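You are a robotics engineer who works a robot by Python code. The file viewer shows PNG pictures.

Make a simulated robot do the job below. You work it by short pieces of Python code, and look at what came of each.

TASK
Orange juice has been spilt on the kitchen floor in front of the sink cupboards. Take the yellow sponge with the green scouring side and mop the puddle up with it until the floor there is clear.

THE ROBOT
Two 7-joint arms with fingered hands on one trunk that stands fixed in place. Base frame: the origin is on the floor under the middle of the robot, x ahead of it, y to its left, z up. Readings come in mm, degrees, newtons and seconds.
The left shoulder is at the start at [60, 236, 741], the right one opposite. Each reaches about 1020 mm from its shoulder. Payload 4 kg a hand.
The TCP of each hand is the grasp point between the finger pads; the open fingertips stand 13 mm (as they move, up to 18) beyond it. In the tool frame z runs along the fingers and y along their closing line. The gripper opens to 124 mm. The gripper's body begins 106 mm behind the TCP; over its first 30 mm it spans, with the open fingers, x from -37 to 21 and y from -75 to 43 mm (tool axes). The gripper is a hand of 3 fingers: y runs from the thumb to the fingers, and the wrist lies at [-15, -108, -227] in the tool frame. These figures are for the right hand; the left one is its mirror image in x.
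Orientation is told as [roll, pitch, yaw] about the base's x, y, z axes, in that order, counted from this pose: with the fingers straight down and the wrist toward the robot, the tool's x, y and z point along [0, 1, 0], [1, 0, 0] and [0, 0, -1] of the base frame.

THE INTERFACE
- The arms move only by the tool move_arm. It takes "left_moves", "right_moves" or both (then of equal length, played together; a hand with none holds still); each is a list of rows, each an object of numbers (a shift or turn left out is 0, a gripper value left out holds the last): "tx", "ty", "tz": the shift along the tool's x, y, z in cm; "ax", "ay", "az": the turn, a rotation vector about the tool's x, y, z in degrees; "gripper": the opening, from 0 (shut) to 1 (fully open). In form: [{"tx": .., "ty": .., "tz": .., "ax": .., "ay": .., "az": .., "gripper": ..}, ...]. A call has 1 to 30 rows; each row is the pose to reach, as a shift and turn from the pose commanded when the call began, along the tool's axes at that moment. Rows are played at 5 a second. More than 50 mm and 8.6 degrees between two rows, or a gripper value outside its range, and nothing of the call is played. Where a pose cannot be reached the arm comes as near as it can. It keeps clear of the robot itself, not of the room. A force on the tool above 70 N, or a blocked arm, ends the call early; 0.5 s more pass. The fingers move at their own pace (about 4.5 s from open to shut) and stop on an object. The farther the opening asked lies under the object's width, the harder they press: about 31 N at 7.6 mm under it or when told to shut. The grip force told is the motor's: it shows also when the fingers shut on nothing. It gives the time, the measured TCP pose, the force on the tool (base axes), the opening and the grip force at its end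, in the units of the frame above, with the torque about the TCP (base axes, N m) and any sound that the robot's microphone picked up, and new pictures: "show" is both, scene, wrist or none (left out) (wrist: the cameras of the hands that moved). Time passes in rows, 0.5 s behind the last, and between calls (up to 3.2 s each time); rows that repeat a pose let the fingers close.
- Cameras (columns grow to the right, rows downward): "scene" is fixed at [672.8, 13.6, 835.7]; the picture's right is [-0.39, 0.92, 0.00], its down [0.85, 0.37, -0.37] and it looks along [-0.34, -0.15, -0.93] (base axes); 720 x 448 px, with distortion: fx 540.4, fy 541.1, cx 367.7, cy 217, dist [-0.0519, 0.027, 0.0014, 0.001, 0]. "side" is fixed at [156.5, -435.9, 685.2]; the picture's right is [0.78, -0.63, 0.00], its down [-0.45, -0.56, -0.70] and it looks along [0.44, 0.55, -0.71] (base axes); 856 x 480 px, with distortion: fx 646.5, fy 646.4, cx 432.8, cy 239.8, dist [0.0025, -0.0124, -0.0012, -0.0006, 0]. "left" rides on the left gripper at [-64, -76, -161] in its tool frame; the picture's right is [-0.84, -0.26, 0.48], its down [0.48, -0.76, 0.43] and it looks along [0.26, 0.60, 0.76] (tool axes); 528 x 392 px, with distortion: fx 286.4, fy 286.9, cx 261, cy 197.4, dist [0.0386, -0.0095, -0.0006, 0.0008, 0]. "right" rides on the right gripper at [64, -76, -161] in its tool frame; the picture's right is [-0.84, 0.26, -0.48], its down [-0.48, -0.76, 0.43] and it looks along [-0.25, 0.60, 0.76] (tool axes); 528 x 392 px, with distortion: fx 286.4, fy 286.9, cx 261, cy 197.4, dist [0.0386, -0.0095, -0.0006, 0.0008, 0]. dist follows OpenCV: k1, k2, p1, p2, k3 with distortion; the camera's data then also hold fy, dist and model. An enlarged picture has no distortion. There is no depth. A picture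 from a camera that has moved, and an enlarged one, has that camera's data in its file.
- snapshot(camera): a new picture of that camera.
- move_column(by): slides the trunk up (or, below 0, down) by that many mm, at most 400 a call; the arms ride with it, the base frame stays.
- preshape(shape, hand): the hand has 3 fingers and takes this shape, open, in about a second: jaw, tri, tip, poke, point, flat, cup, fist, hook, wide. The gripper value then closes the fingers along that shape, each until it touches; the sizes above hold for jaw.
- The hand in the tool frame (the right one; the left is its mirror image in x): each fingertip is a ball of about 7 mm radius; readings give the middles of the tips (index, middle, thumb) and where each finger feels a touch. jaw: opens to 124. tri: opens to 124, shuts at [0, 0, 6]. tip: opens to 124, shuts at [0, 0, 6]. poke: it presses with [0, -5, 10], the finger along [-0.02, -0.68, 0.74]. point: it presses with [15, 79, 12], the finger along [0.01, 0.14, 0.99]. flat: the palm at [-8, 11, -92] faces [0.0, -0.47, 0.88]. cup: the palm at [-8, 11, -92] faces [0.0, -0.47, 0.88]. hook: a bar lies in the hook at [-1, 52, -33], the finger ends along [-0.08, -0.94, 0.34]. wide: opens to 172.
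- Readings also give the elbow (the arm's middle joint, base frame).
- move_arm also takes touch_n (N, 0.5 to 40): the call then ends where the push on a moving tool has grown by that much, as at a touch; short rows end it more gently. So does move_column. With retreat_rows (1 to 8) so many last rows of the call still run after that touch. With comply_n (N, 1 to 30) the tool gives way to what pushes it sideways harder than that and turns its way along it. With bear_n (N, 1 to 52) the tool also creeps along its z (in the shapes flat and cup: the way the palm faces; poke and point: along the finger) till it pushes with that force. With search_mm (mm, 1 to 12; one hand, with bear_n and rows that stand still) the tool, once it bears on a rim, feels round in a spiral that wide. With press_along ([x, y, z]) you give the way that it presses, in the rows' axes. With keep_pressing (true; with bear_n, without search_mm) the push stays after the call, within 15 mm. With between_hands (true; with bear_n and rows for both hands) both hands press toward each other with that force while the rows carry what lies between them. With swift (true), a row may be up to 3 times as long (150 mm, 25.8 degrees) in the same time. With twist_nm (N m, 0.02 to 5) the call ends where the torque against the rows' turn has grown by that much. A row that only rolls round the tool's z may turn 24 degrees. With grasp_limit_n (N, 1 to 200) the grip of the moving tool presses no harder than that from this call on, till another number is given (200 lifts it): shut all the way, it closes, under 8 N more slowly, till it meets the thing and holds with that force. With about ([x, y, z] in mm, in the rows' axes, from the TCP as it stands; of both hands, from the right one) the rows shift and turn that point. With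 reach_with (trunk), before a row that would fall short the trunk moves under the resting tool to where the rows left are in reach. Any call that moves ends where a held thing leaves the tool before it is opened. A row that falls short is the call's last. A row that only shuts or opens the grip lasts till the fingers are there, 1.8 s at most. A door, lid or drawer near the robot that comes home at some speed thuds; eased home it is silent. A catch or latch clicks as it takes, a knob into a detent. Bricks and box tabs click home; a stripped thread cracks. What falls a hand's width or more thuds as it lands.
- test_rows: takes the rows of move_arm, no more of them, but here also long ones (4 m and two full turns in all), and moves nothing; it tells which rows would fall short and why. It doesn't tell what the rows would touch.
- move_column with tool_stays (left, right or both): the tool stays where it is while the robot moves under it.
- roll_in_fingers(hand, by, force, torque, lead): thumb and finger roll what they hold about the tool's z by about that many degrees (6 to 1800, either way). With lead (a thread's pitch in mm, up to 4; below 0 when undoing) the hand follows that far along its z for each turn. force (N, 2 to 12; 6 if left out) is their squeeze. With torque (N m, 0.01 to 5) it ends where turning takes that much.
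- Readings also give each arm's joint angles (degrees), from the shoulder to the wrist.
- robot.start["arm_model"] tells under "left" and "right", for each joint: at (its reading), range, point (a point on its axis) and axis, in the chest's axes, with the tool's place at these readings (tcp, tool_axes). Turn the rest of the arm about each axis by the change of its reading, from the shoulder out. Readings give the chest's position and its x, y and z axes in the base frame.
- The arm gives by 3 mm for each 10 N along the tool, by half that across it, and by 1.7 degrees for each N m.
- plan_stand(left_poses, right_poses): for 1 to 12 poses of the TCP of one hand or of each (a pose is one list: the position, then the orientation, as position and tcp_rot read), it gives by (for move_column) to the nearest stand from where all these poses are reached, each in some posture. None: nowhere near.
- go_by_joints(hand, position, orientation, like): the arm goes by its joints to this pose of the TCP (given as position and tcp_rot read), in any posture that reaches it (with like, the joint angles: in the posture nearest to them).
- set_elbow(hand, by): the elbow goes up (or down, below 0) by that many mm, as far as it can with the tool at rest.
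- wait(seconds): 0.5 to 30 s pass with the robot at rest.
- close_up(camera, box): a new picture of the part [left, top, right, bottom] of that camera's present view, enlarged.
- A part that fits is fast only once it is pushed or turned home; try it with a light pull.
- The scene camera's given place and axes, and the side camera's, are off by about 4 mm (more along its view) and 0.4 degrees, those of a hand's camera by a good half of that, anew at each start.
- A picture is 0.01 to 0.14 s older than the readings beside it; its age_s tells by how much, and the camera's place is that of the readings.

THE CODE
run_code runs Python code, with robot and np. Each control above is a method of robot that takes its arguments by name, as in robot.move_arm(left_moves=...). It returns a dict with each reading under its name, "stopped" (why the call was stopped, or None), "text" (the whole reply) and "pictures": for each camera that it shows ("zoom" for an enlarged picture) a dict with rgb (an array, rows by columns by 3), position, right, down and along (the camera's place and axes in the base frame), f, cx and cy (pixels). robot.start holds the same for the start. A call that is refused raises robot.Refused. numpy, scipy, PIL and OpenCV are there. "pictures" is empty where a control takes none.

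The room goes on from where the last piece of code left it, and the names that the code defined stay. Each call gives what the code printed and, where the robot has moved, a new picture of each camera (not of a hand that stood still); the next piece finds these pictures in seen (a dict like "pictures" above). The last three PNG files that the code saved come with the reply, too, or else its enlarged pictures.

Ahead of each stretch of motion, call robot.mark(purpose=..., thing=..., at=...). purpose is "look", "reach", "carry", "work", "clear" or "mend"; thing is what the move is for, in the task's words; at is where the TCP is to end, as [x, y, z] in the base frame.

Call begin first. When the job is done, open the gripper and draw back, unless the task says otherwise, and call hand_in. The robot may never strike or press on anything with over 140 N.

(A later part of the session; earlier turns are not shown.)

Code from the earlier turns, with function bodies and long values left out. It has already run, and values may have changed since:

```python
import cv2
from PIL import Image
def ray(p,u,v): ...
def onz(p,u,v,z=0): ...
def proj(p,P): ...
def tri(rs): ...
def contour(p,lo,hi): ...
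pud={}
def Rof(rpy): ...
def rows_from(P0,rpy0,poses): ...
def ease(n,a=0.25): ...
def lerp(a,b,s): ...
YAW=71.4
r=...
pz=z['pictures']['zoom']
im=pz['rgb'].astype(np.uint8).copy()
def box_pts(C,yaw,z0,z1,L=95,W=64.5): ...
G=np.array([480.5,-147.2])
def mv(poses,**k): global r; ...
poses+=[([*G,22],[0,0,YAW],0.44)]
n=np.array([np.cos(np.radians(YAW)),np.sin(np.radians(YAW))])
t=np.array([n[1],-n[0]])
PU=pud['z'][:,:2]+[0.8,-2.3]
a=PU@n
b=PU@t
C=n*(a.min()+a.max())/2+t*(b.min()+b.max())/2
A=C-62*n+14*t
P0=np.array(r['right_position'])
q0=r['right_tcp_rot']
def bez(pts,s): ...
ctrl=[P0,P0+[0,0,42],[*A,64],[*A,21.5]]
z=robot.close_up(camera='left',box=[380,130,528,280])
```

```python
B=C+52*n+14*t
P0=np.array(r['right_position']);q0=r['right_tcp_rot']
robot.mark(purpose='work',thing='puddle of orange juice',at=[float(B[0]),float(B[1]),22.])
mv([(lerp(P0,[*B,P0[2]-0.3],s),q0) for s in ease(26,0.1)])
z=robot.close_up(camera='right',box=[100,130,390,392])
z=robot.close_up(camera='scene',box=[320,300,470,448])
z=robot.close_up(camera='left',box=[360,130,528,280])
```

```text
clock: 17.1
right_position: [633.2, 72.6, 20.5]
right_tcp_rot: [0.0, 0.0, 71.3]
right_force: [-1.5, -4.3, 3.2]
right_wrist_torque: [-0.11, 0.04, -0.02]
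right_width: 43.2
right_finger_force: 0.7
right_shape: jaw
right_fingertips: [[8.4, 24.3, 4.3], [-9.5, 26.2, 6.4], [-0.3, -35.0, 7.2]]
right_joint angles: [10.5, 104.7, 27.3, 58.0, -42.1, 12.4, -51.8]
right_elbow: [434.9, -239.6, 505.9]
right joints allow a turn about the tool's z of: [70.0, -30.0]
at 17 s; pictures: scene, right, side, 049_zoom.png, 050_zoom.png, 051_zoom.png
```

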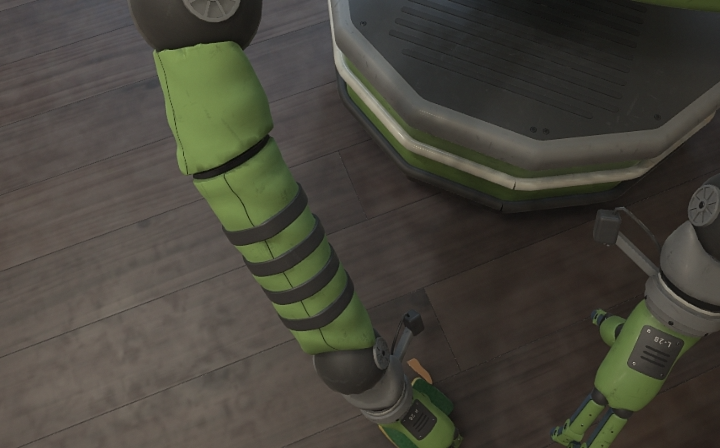

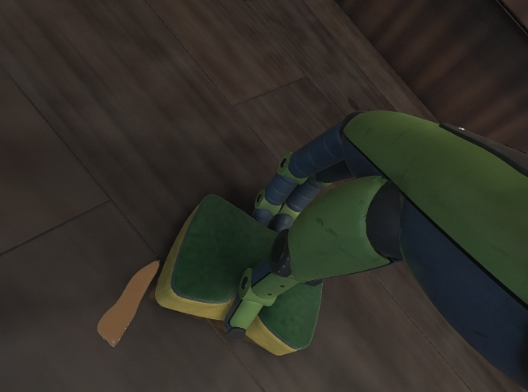

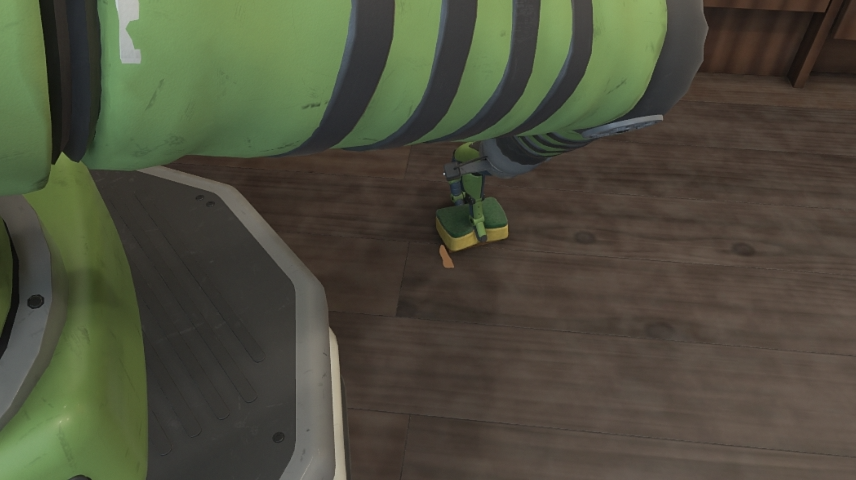

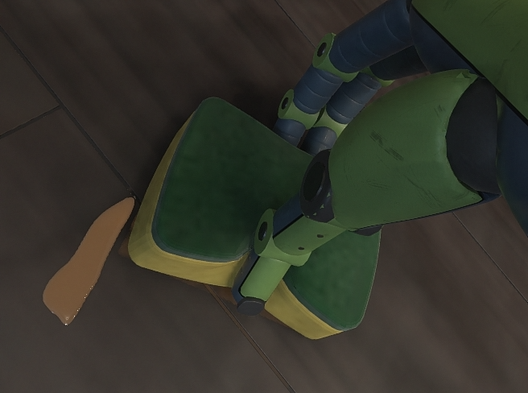

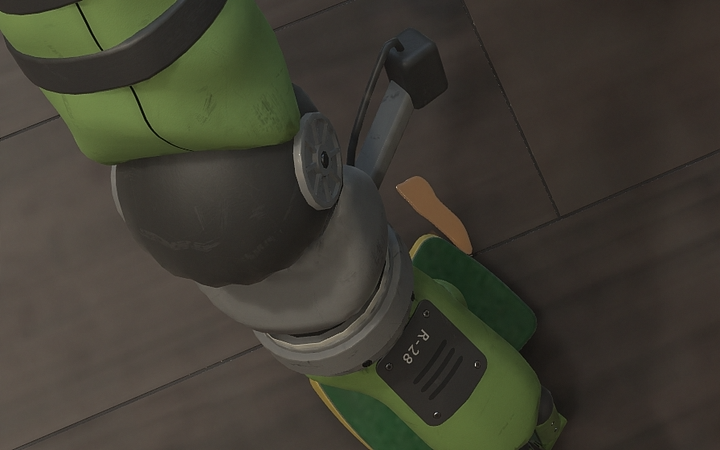

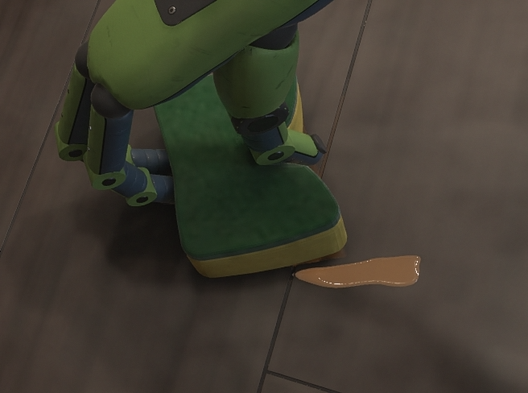

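```python
def ortho(p,half=110,res=0.4,gain=2.0):
    g=np.arange(-half,half,res)
    T,N=np.meshgrid(g,-g)
    P=np.dstack([C[0]+N*n[0]+T*t[0],C[1]+N*n[1]+T*t[1],np.zeros_like(T)]).reshape(-1,3)-p['position']
    c=np.c_[P@p['right'],P@p['down'],P@p['along']]
    x=c[:,0]/c[:,2];y=c[:,1]/c[:,2]
    if 'dist' in p:
        k=p['dist'];r2=x*x+y*y;d=1+k[0]*r2+k[1]*r2*r2;x=x*d;y=y*d
    u=(p['cx']+p['f']*x).reshape(T.shape).astype(np.float32);v=(p['cy']+p.get('fy',p['f'])*y).reshape(T.shape).astype(np.float32)
    im=np.clip(cv2.remap(p['rgb'].astype(np.uint8),u,v,cv2.INTER_LINEAR)*gain,0,255).astype(np.uint8)
    q=np.c_[((PU-C)@t+half)/res,(half-(PU-C)@n)/res].round().astype(int)
    for a in q[::14]: cv2.circle(im,tuple(a.tolist()),1,(0,200,255),-1)
    return im
a1=robot.close_up(camera='right',box=[60,170,360,392])['pictures']['zoom']
a2=robot.close_up(camera='side',box=[410,190,540,310])['pictures']['zoom']
Image.fromarray(np.hstack([ortho(a1),ortho(a2)])).save('ortho.png')
Image.fromarray(a2['rgb'].astype(np.uint8)).save('sd.png')
```

```text
at 17 s; pictures: ortho.png, sd.png
```

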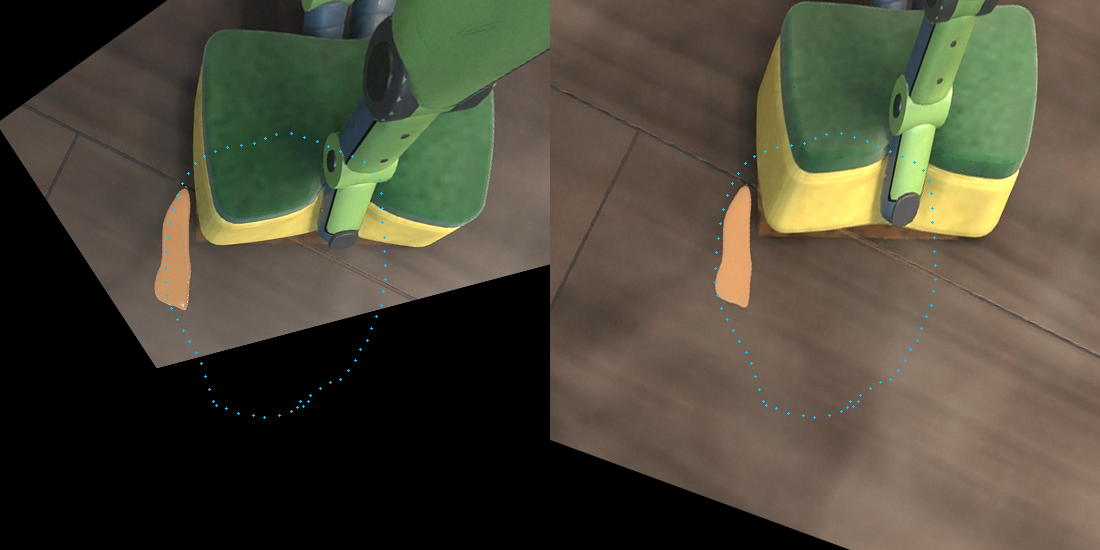

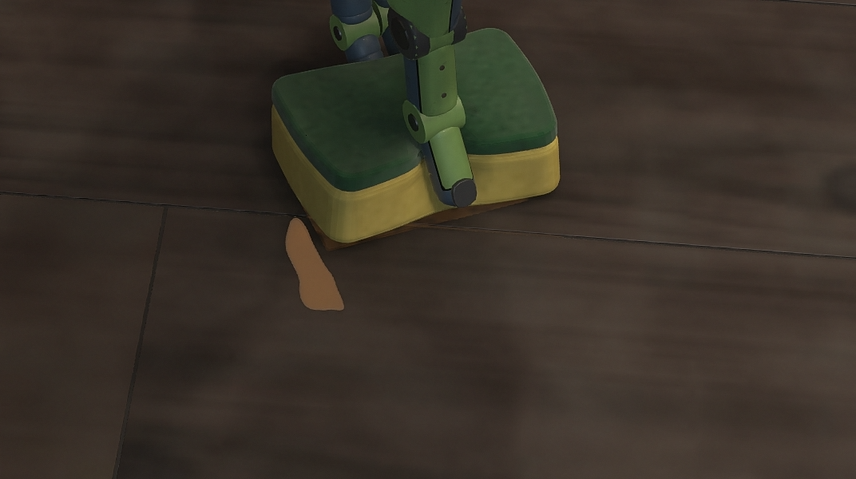

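```python
P0=np.array(r['right_position']);q0=r['right_tcp_rot']
def nt(a,b,z): return np.r_[C+a*n+b*t,z]
def along(ctrl,ss):
    u=np.linspace(0,1,300);Q=np.array([bez(ctrl,x) for x in u]);d=np.r_[0,np.cumsum(np.linalg.norm(np.diff(Q,axis=0),axis=1))]
    return [bez(ctrl,np.interp(s*d[-1],d,u)) for s in ss]
z0=P0[2]
ctrl=[P0,nt(54,-22,z0),nt(48,-18,z0),nt(30,-16,z0),nt(-45,-16,z0)]
robot.mark(purpose='work',thing='puddle of orange juice',at=[float(x) for x in ctrl[-1]])
mv([(P,q0) for P in along(ctrl,ease(26,0.1))])
a1=robot.close_up(camera='right',box=[100,80,390,392])['pictures']['zoom']
a2=robot.close_up(camera='scene',box=[320,300,490,448])['pictures']['zoom']
a3=robot.close_up(camera='left',box=[330,110,528,290])['pictures']['zoom']
```

```text
clock: 22.9
right_position: [569.6, -3.4, 20.9]
right_tcp_rot: [-0.2, -0.2, 71.2]
right_force: [1.4, 3.4, 2.7]
right_wrist_torque: [0.04, -0.01, 0.03]
right_width: 42.2
right_finger_force: 1.3
right_shape: jaw
right_fingertips: [[8.0, 25.1, 6.0], [-8.9, 29.3, 6.1], [-0.9, -32.8, 5.8]]
right_joint angles: [17.4, 95.2, 18.5, 78.8, -43.7, -0.1, -49.8]
right_elbow: [441.5, -310.1, 546.8]
right joints allow a turn about the tool's z of: [200.0, -90.0]
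at 23 s; pictures: scene, right, side, 056_zoom.png, 057_zoom.png, 058_zoom.png
```

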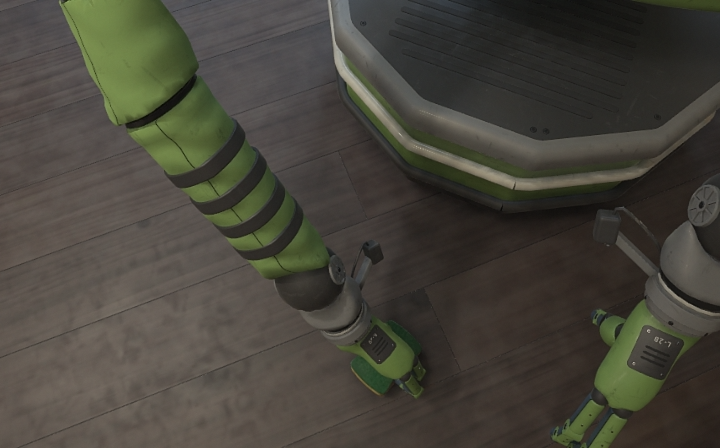

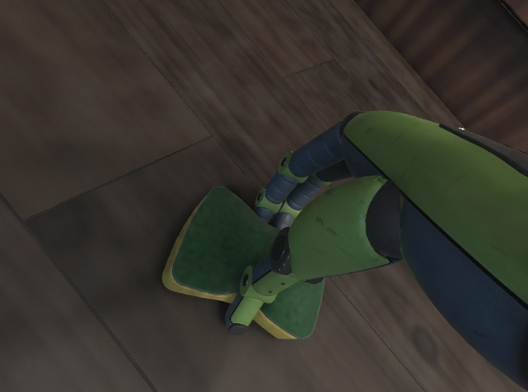

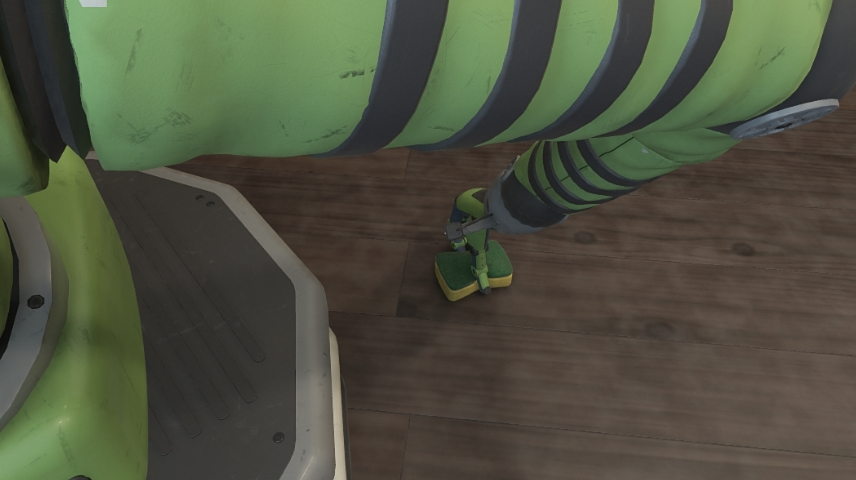

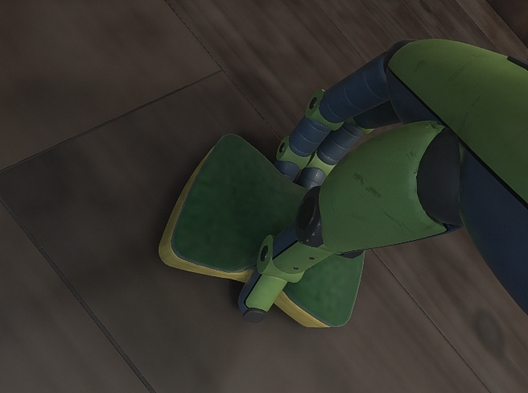

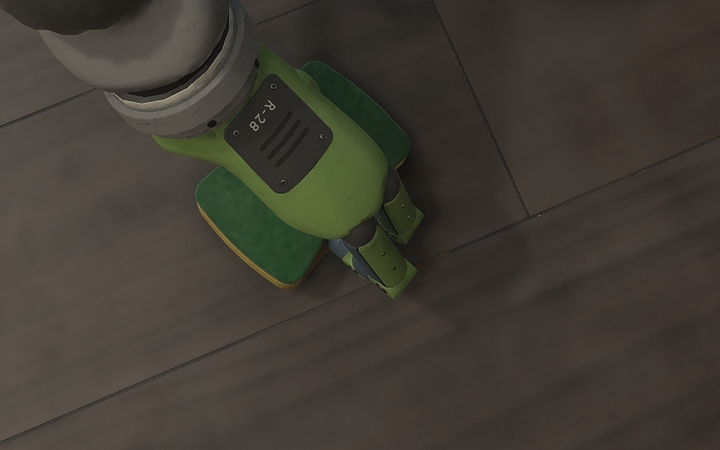

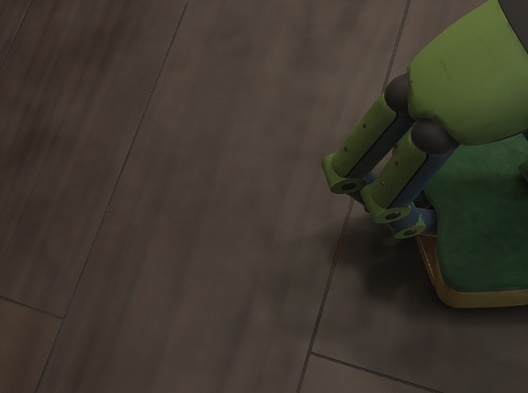

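```python
P0=np.array(r['right_position']);q0=r['right_tcp_rot']
ctrl=[P0,P0+[0,0,44],[*G,66],[*G,24]]
robot.mark(purpose='carry',thing='yellow sponge',at=[float(G[0]),float(G[1]),24.])
mv([(bez(ctrl,s),lerp(q0,[0,0,YAW],s)) for s in ease(12,0.35)])
a2=robot.close_up(camera='scene',box=[320,310,490,448])['pictures']['zoom']
a3=robot.close_up(camera='left',box=[330,110,528,290])['pictures']['zoom']
a1=robot.close_up(camera='right',box=[130,130,390,370])['pictures']['zoom']
Image.fromarray(np.hstack([ortho(a2),ortho(a3)])).save('ortho.png')
Image.fromarray(np.clip(a2['rgb']*2.2,0,255).astype(np.uint8)).save('sc.png')
Image.fromarray(a1['rgb'].astype(np.uint8)).save('rt.png')
```

```text
clock: 25.7
right_position: [483.3, -148.1, 24.8]
right_tcp_rot: [0.2, 0.1, 71.3]
right_force: [-0.9, 0.6, 0.8]
right_wrist_torque: [-0.02, 0.01, 0.03]
right_width: 42.2
right_finger_force: 0.8
right_shape: jaw
right_fingertips: [[8.0, 25.1, 6.0], [-8.9, 29.3, 6.1], [-0.1, -33.2, 7.0]]
right_joint angles: [34.1, 85.3, 13.8, 97.7, -52.0, -6.5, -54.6]
right_elbow: [397.5, -437.7, 571.2]
right joints allow a turn about the tool's z of: [360.0, -180.0]
at 26 s; pictures: scene, right, side, ortho.png, sc.png, rt.png
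```

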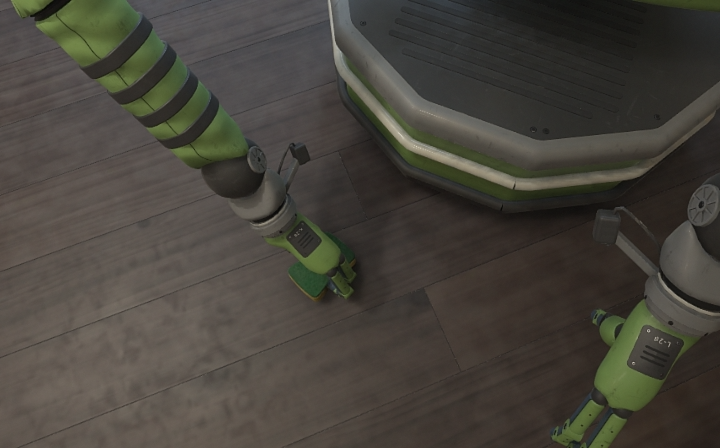

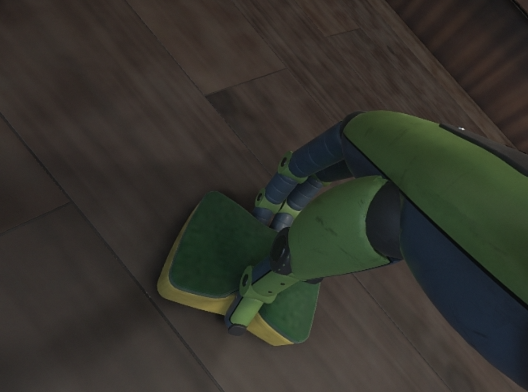

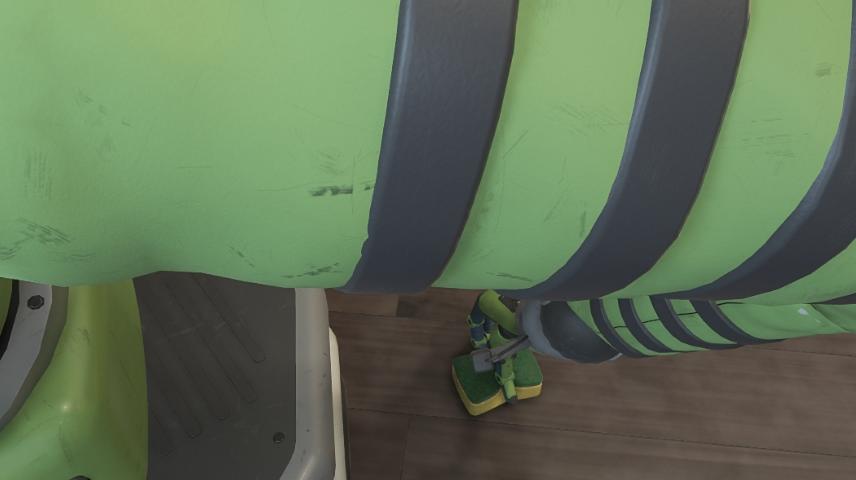

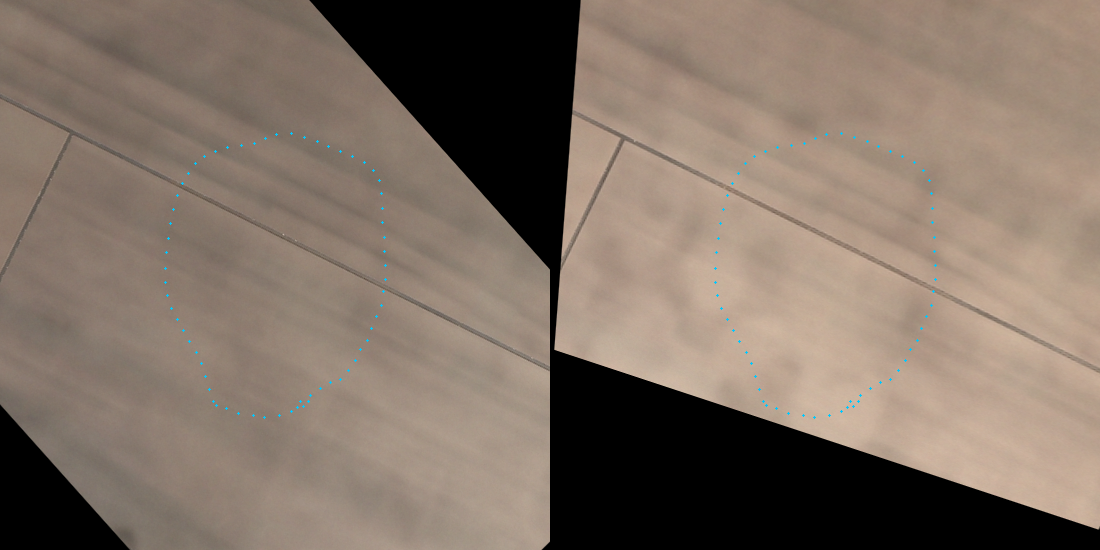

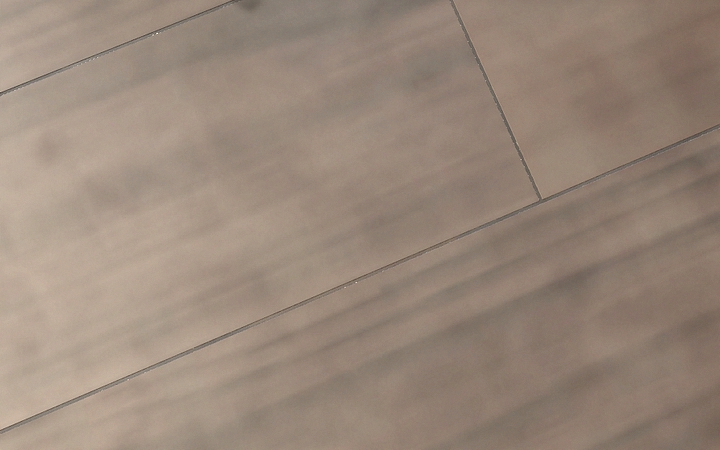

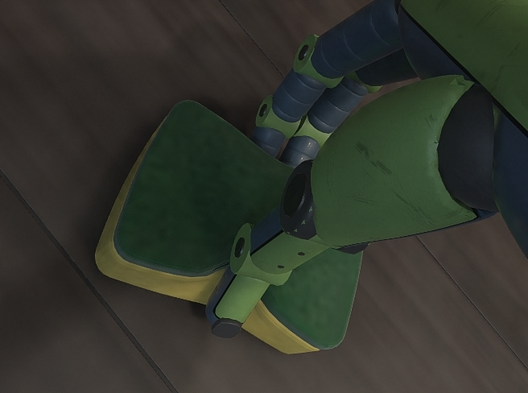

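```python
P0=np.array(r['right_position']);q0=r['right_tcp_rot']
E=np.array([495,-200,170.])
ctrl=[P0,P0+[0,0,90],E]
robot.mark(purpose='clear',thing='yellow sponge',at=[float(x) for x in E])
mv([(P0,q0,0.72)]+[(bez(ctrl,s),q0,0.72+0.28*(i+1)/8) for i,s in enumerate(ease(8,0.35))])
b1=robot.close_up(camera='side',box=[390,200,600,440])
b2=robot.close_up(camera='scene',box=[260,210,480,448])
b3=robot.snapshot(camera='left')
```

```text
clock: 28.8
right_position: [491.2, -202.4, 167.8]
right_tcp_rot: [0.2, 0.1, 71.2]
right_force: [0.2, 0.2, -0.5]
right_wrist_torque: [0.0, -0.03, -0.01]
right_width: 116.9
right_finger_force: 0.0
right_shape: jaw
right_fingertips: [[9.0, 68.3, 5.7], [-8.6, 68.3, 5.5], [-0.3, -68.8, 2.5]]
right_joint angles: [40.8, 65.5, 22.5, 113.2, -51.6, 2.0, -53.2]
right_elbow: [357.2, -500.0, 692.9]
right joints allow a turn about the tool's z of: [360.0, -180.0]
at 29 s; pictures: scene, right, side, 066_zoom.png, 067_zoom.png
```

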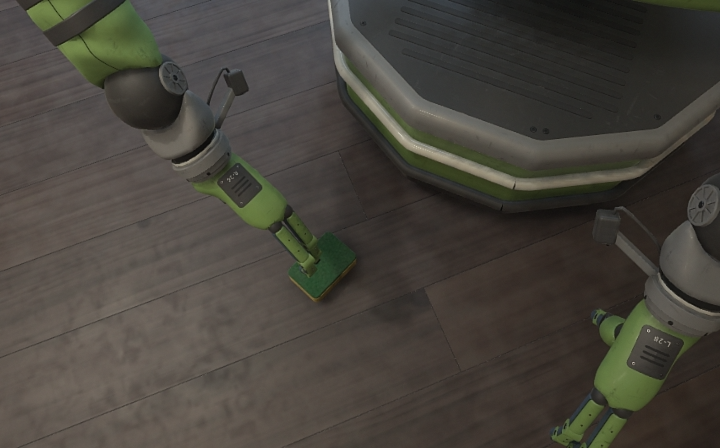

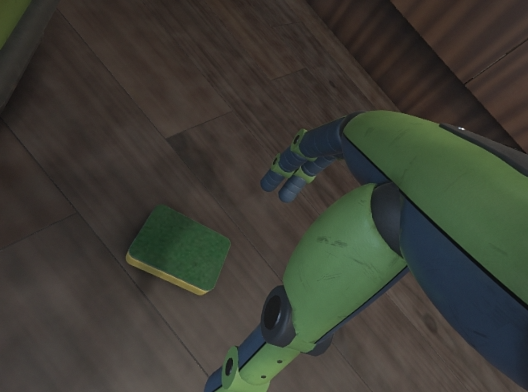

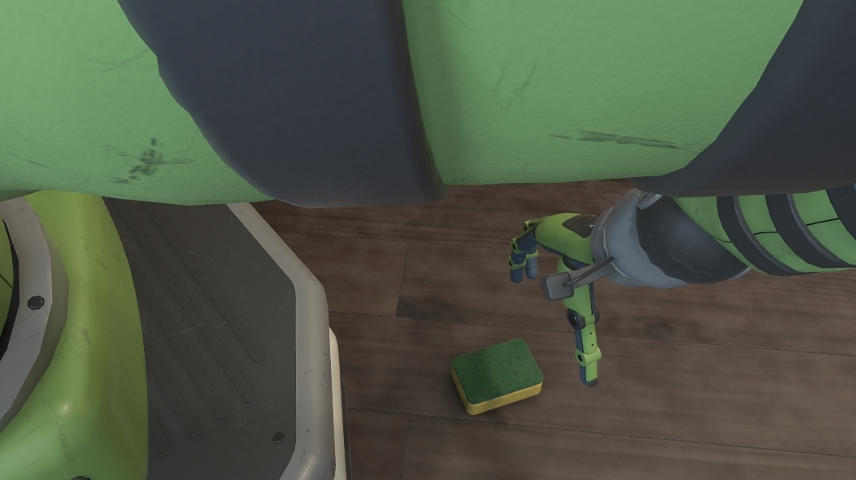

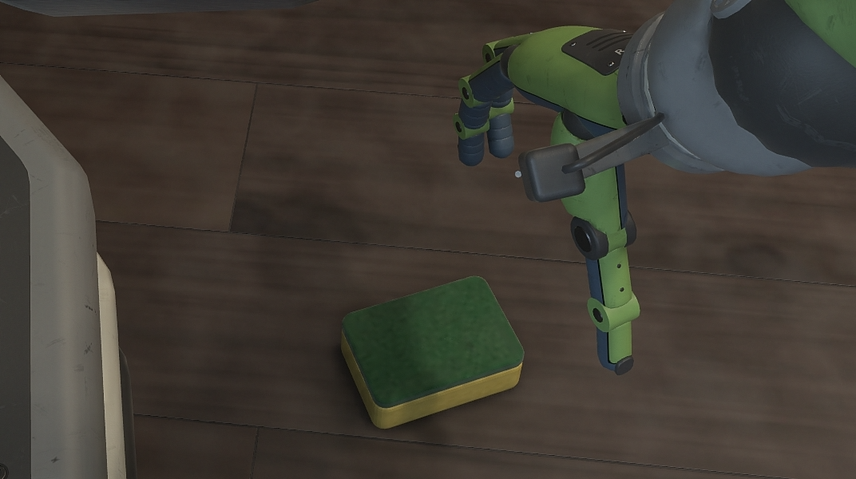

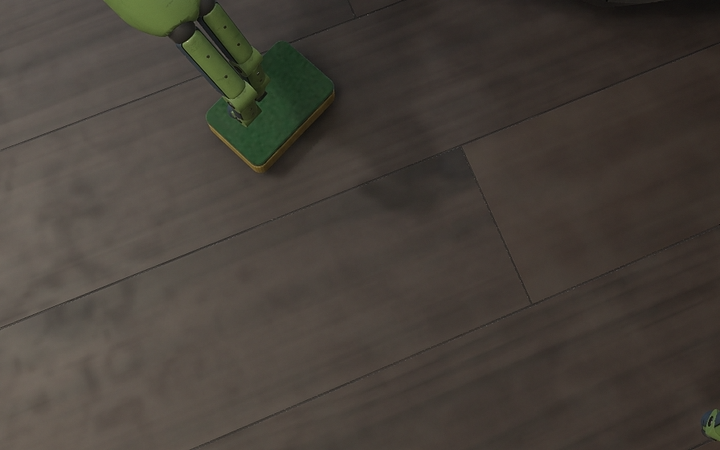

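Request:
hand_in()

```text
Handed in.
```

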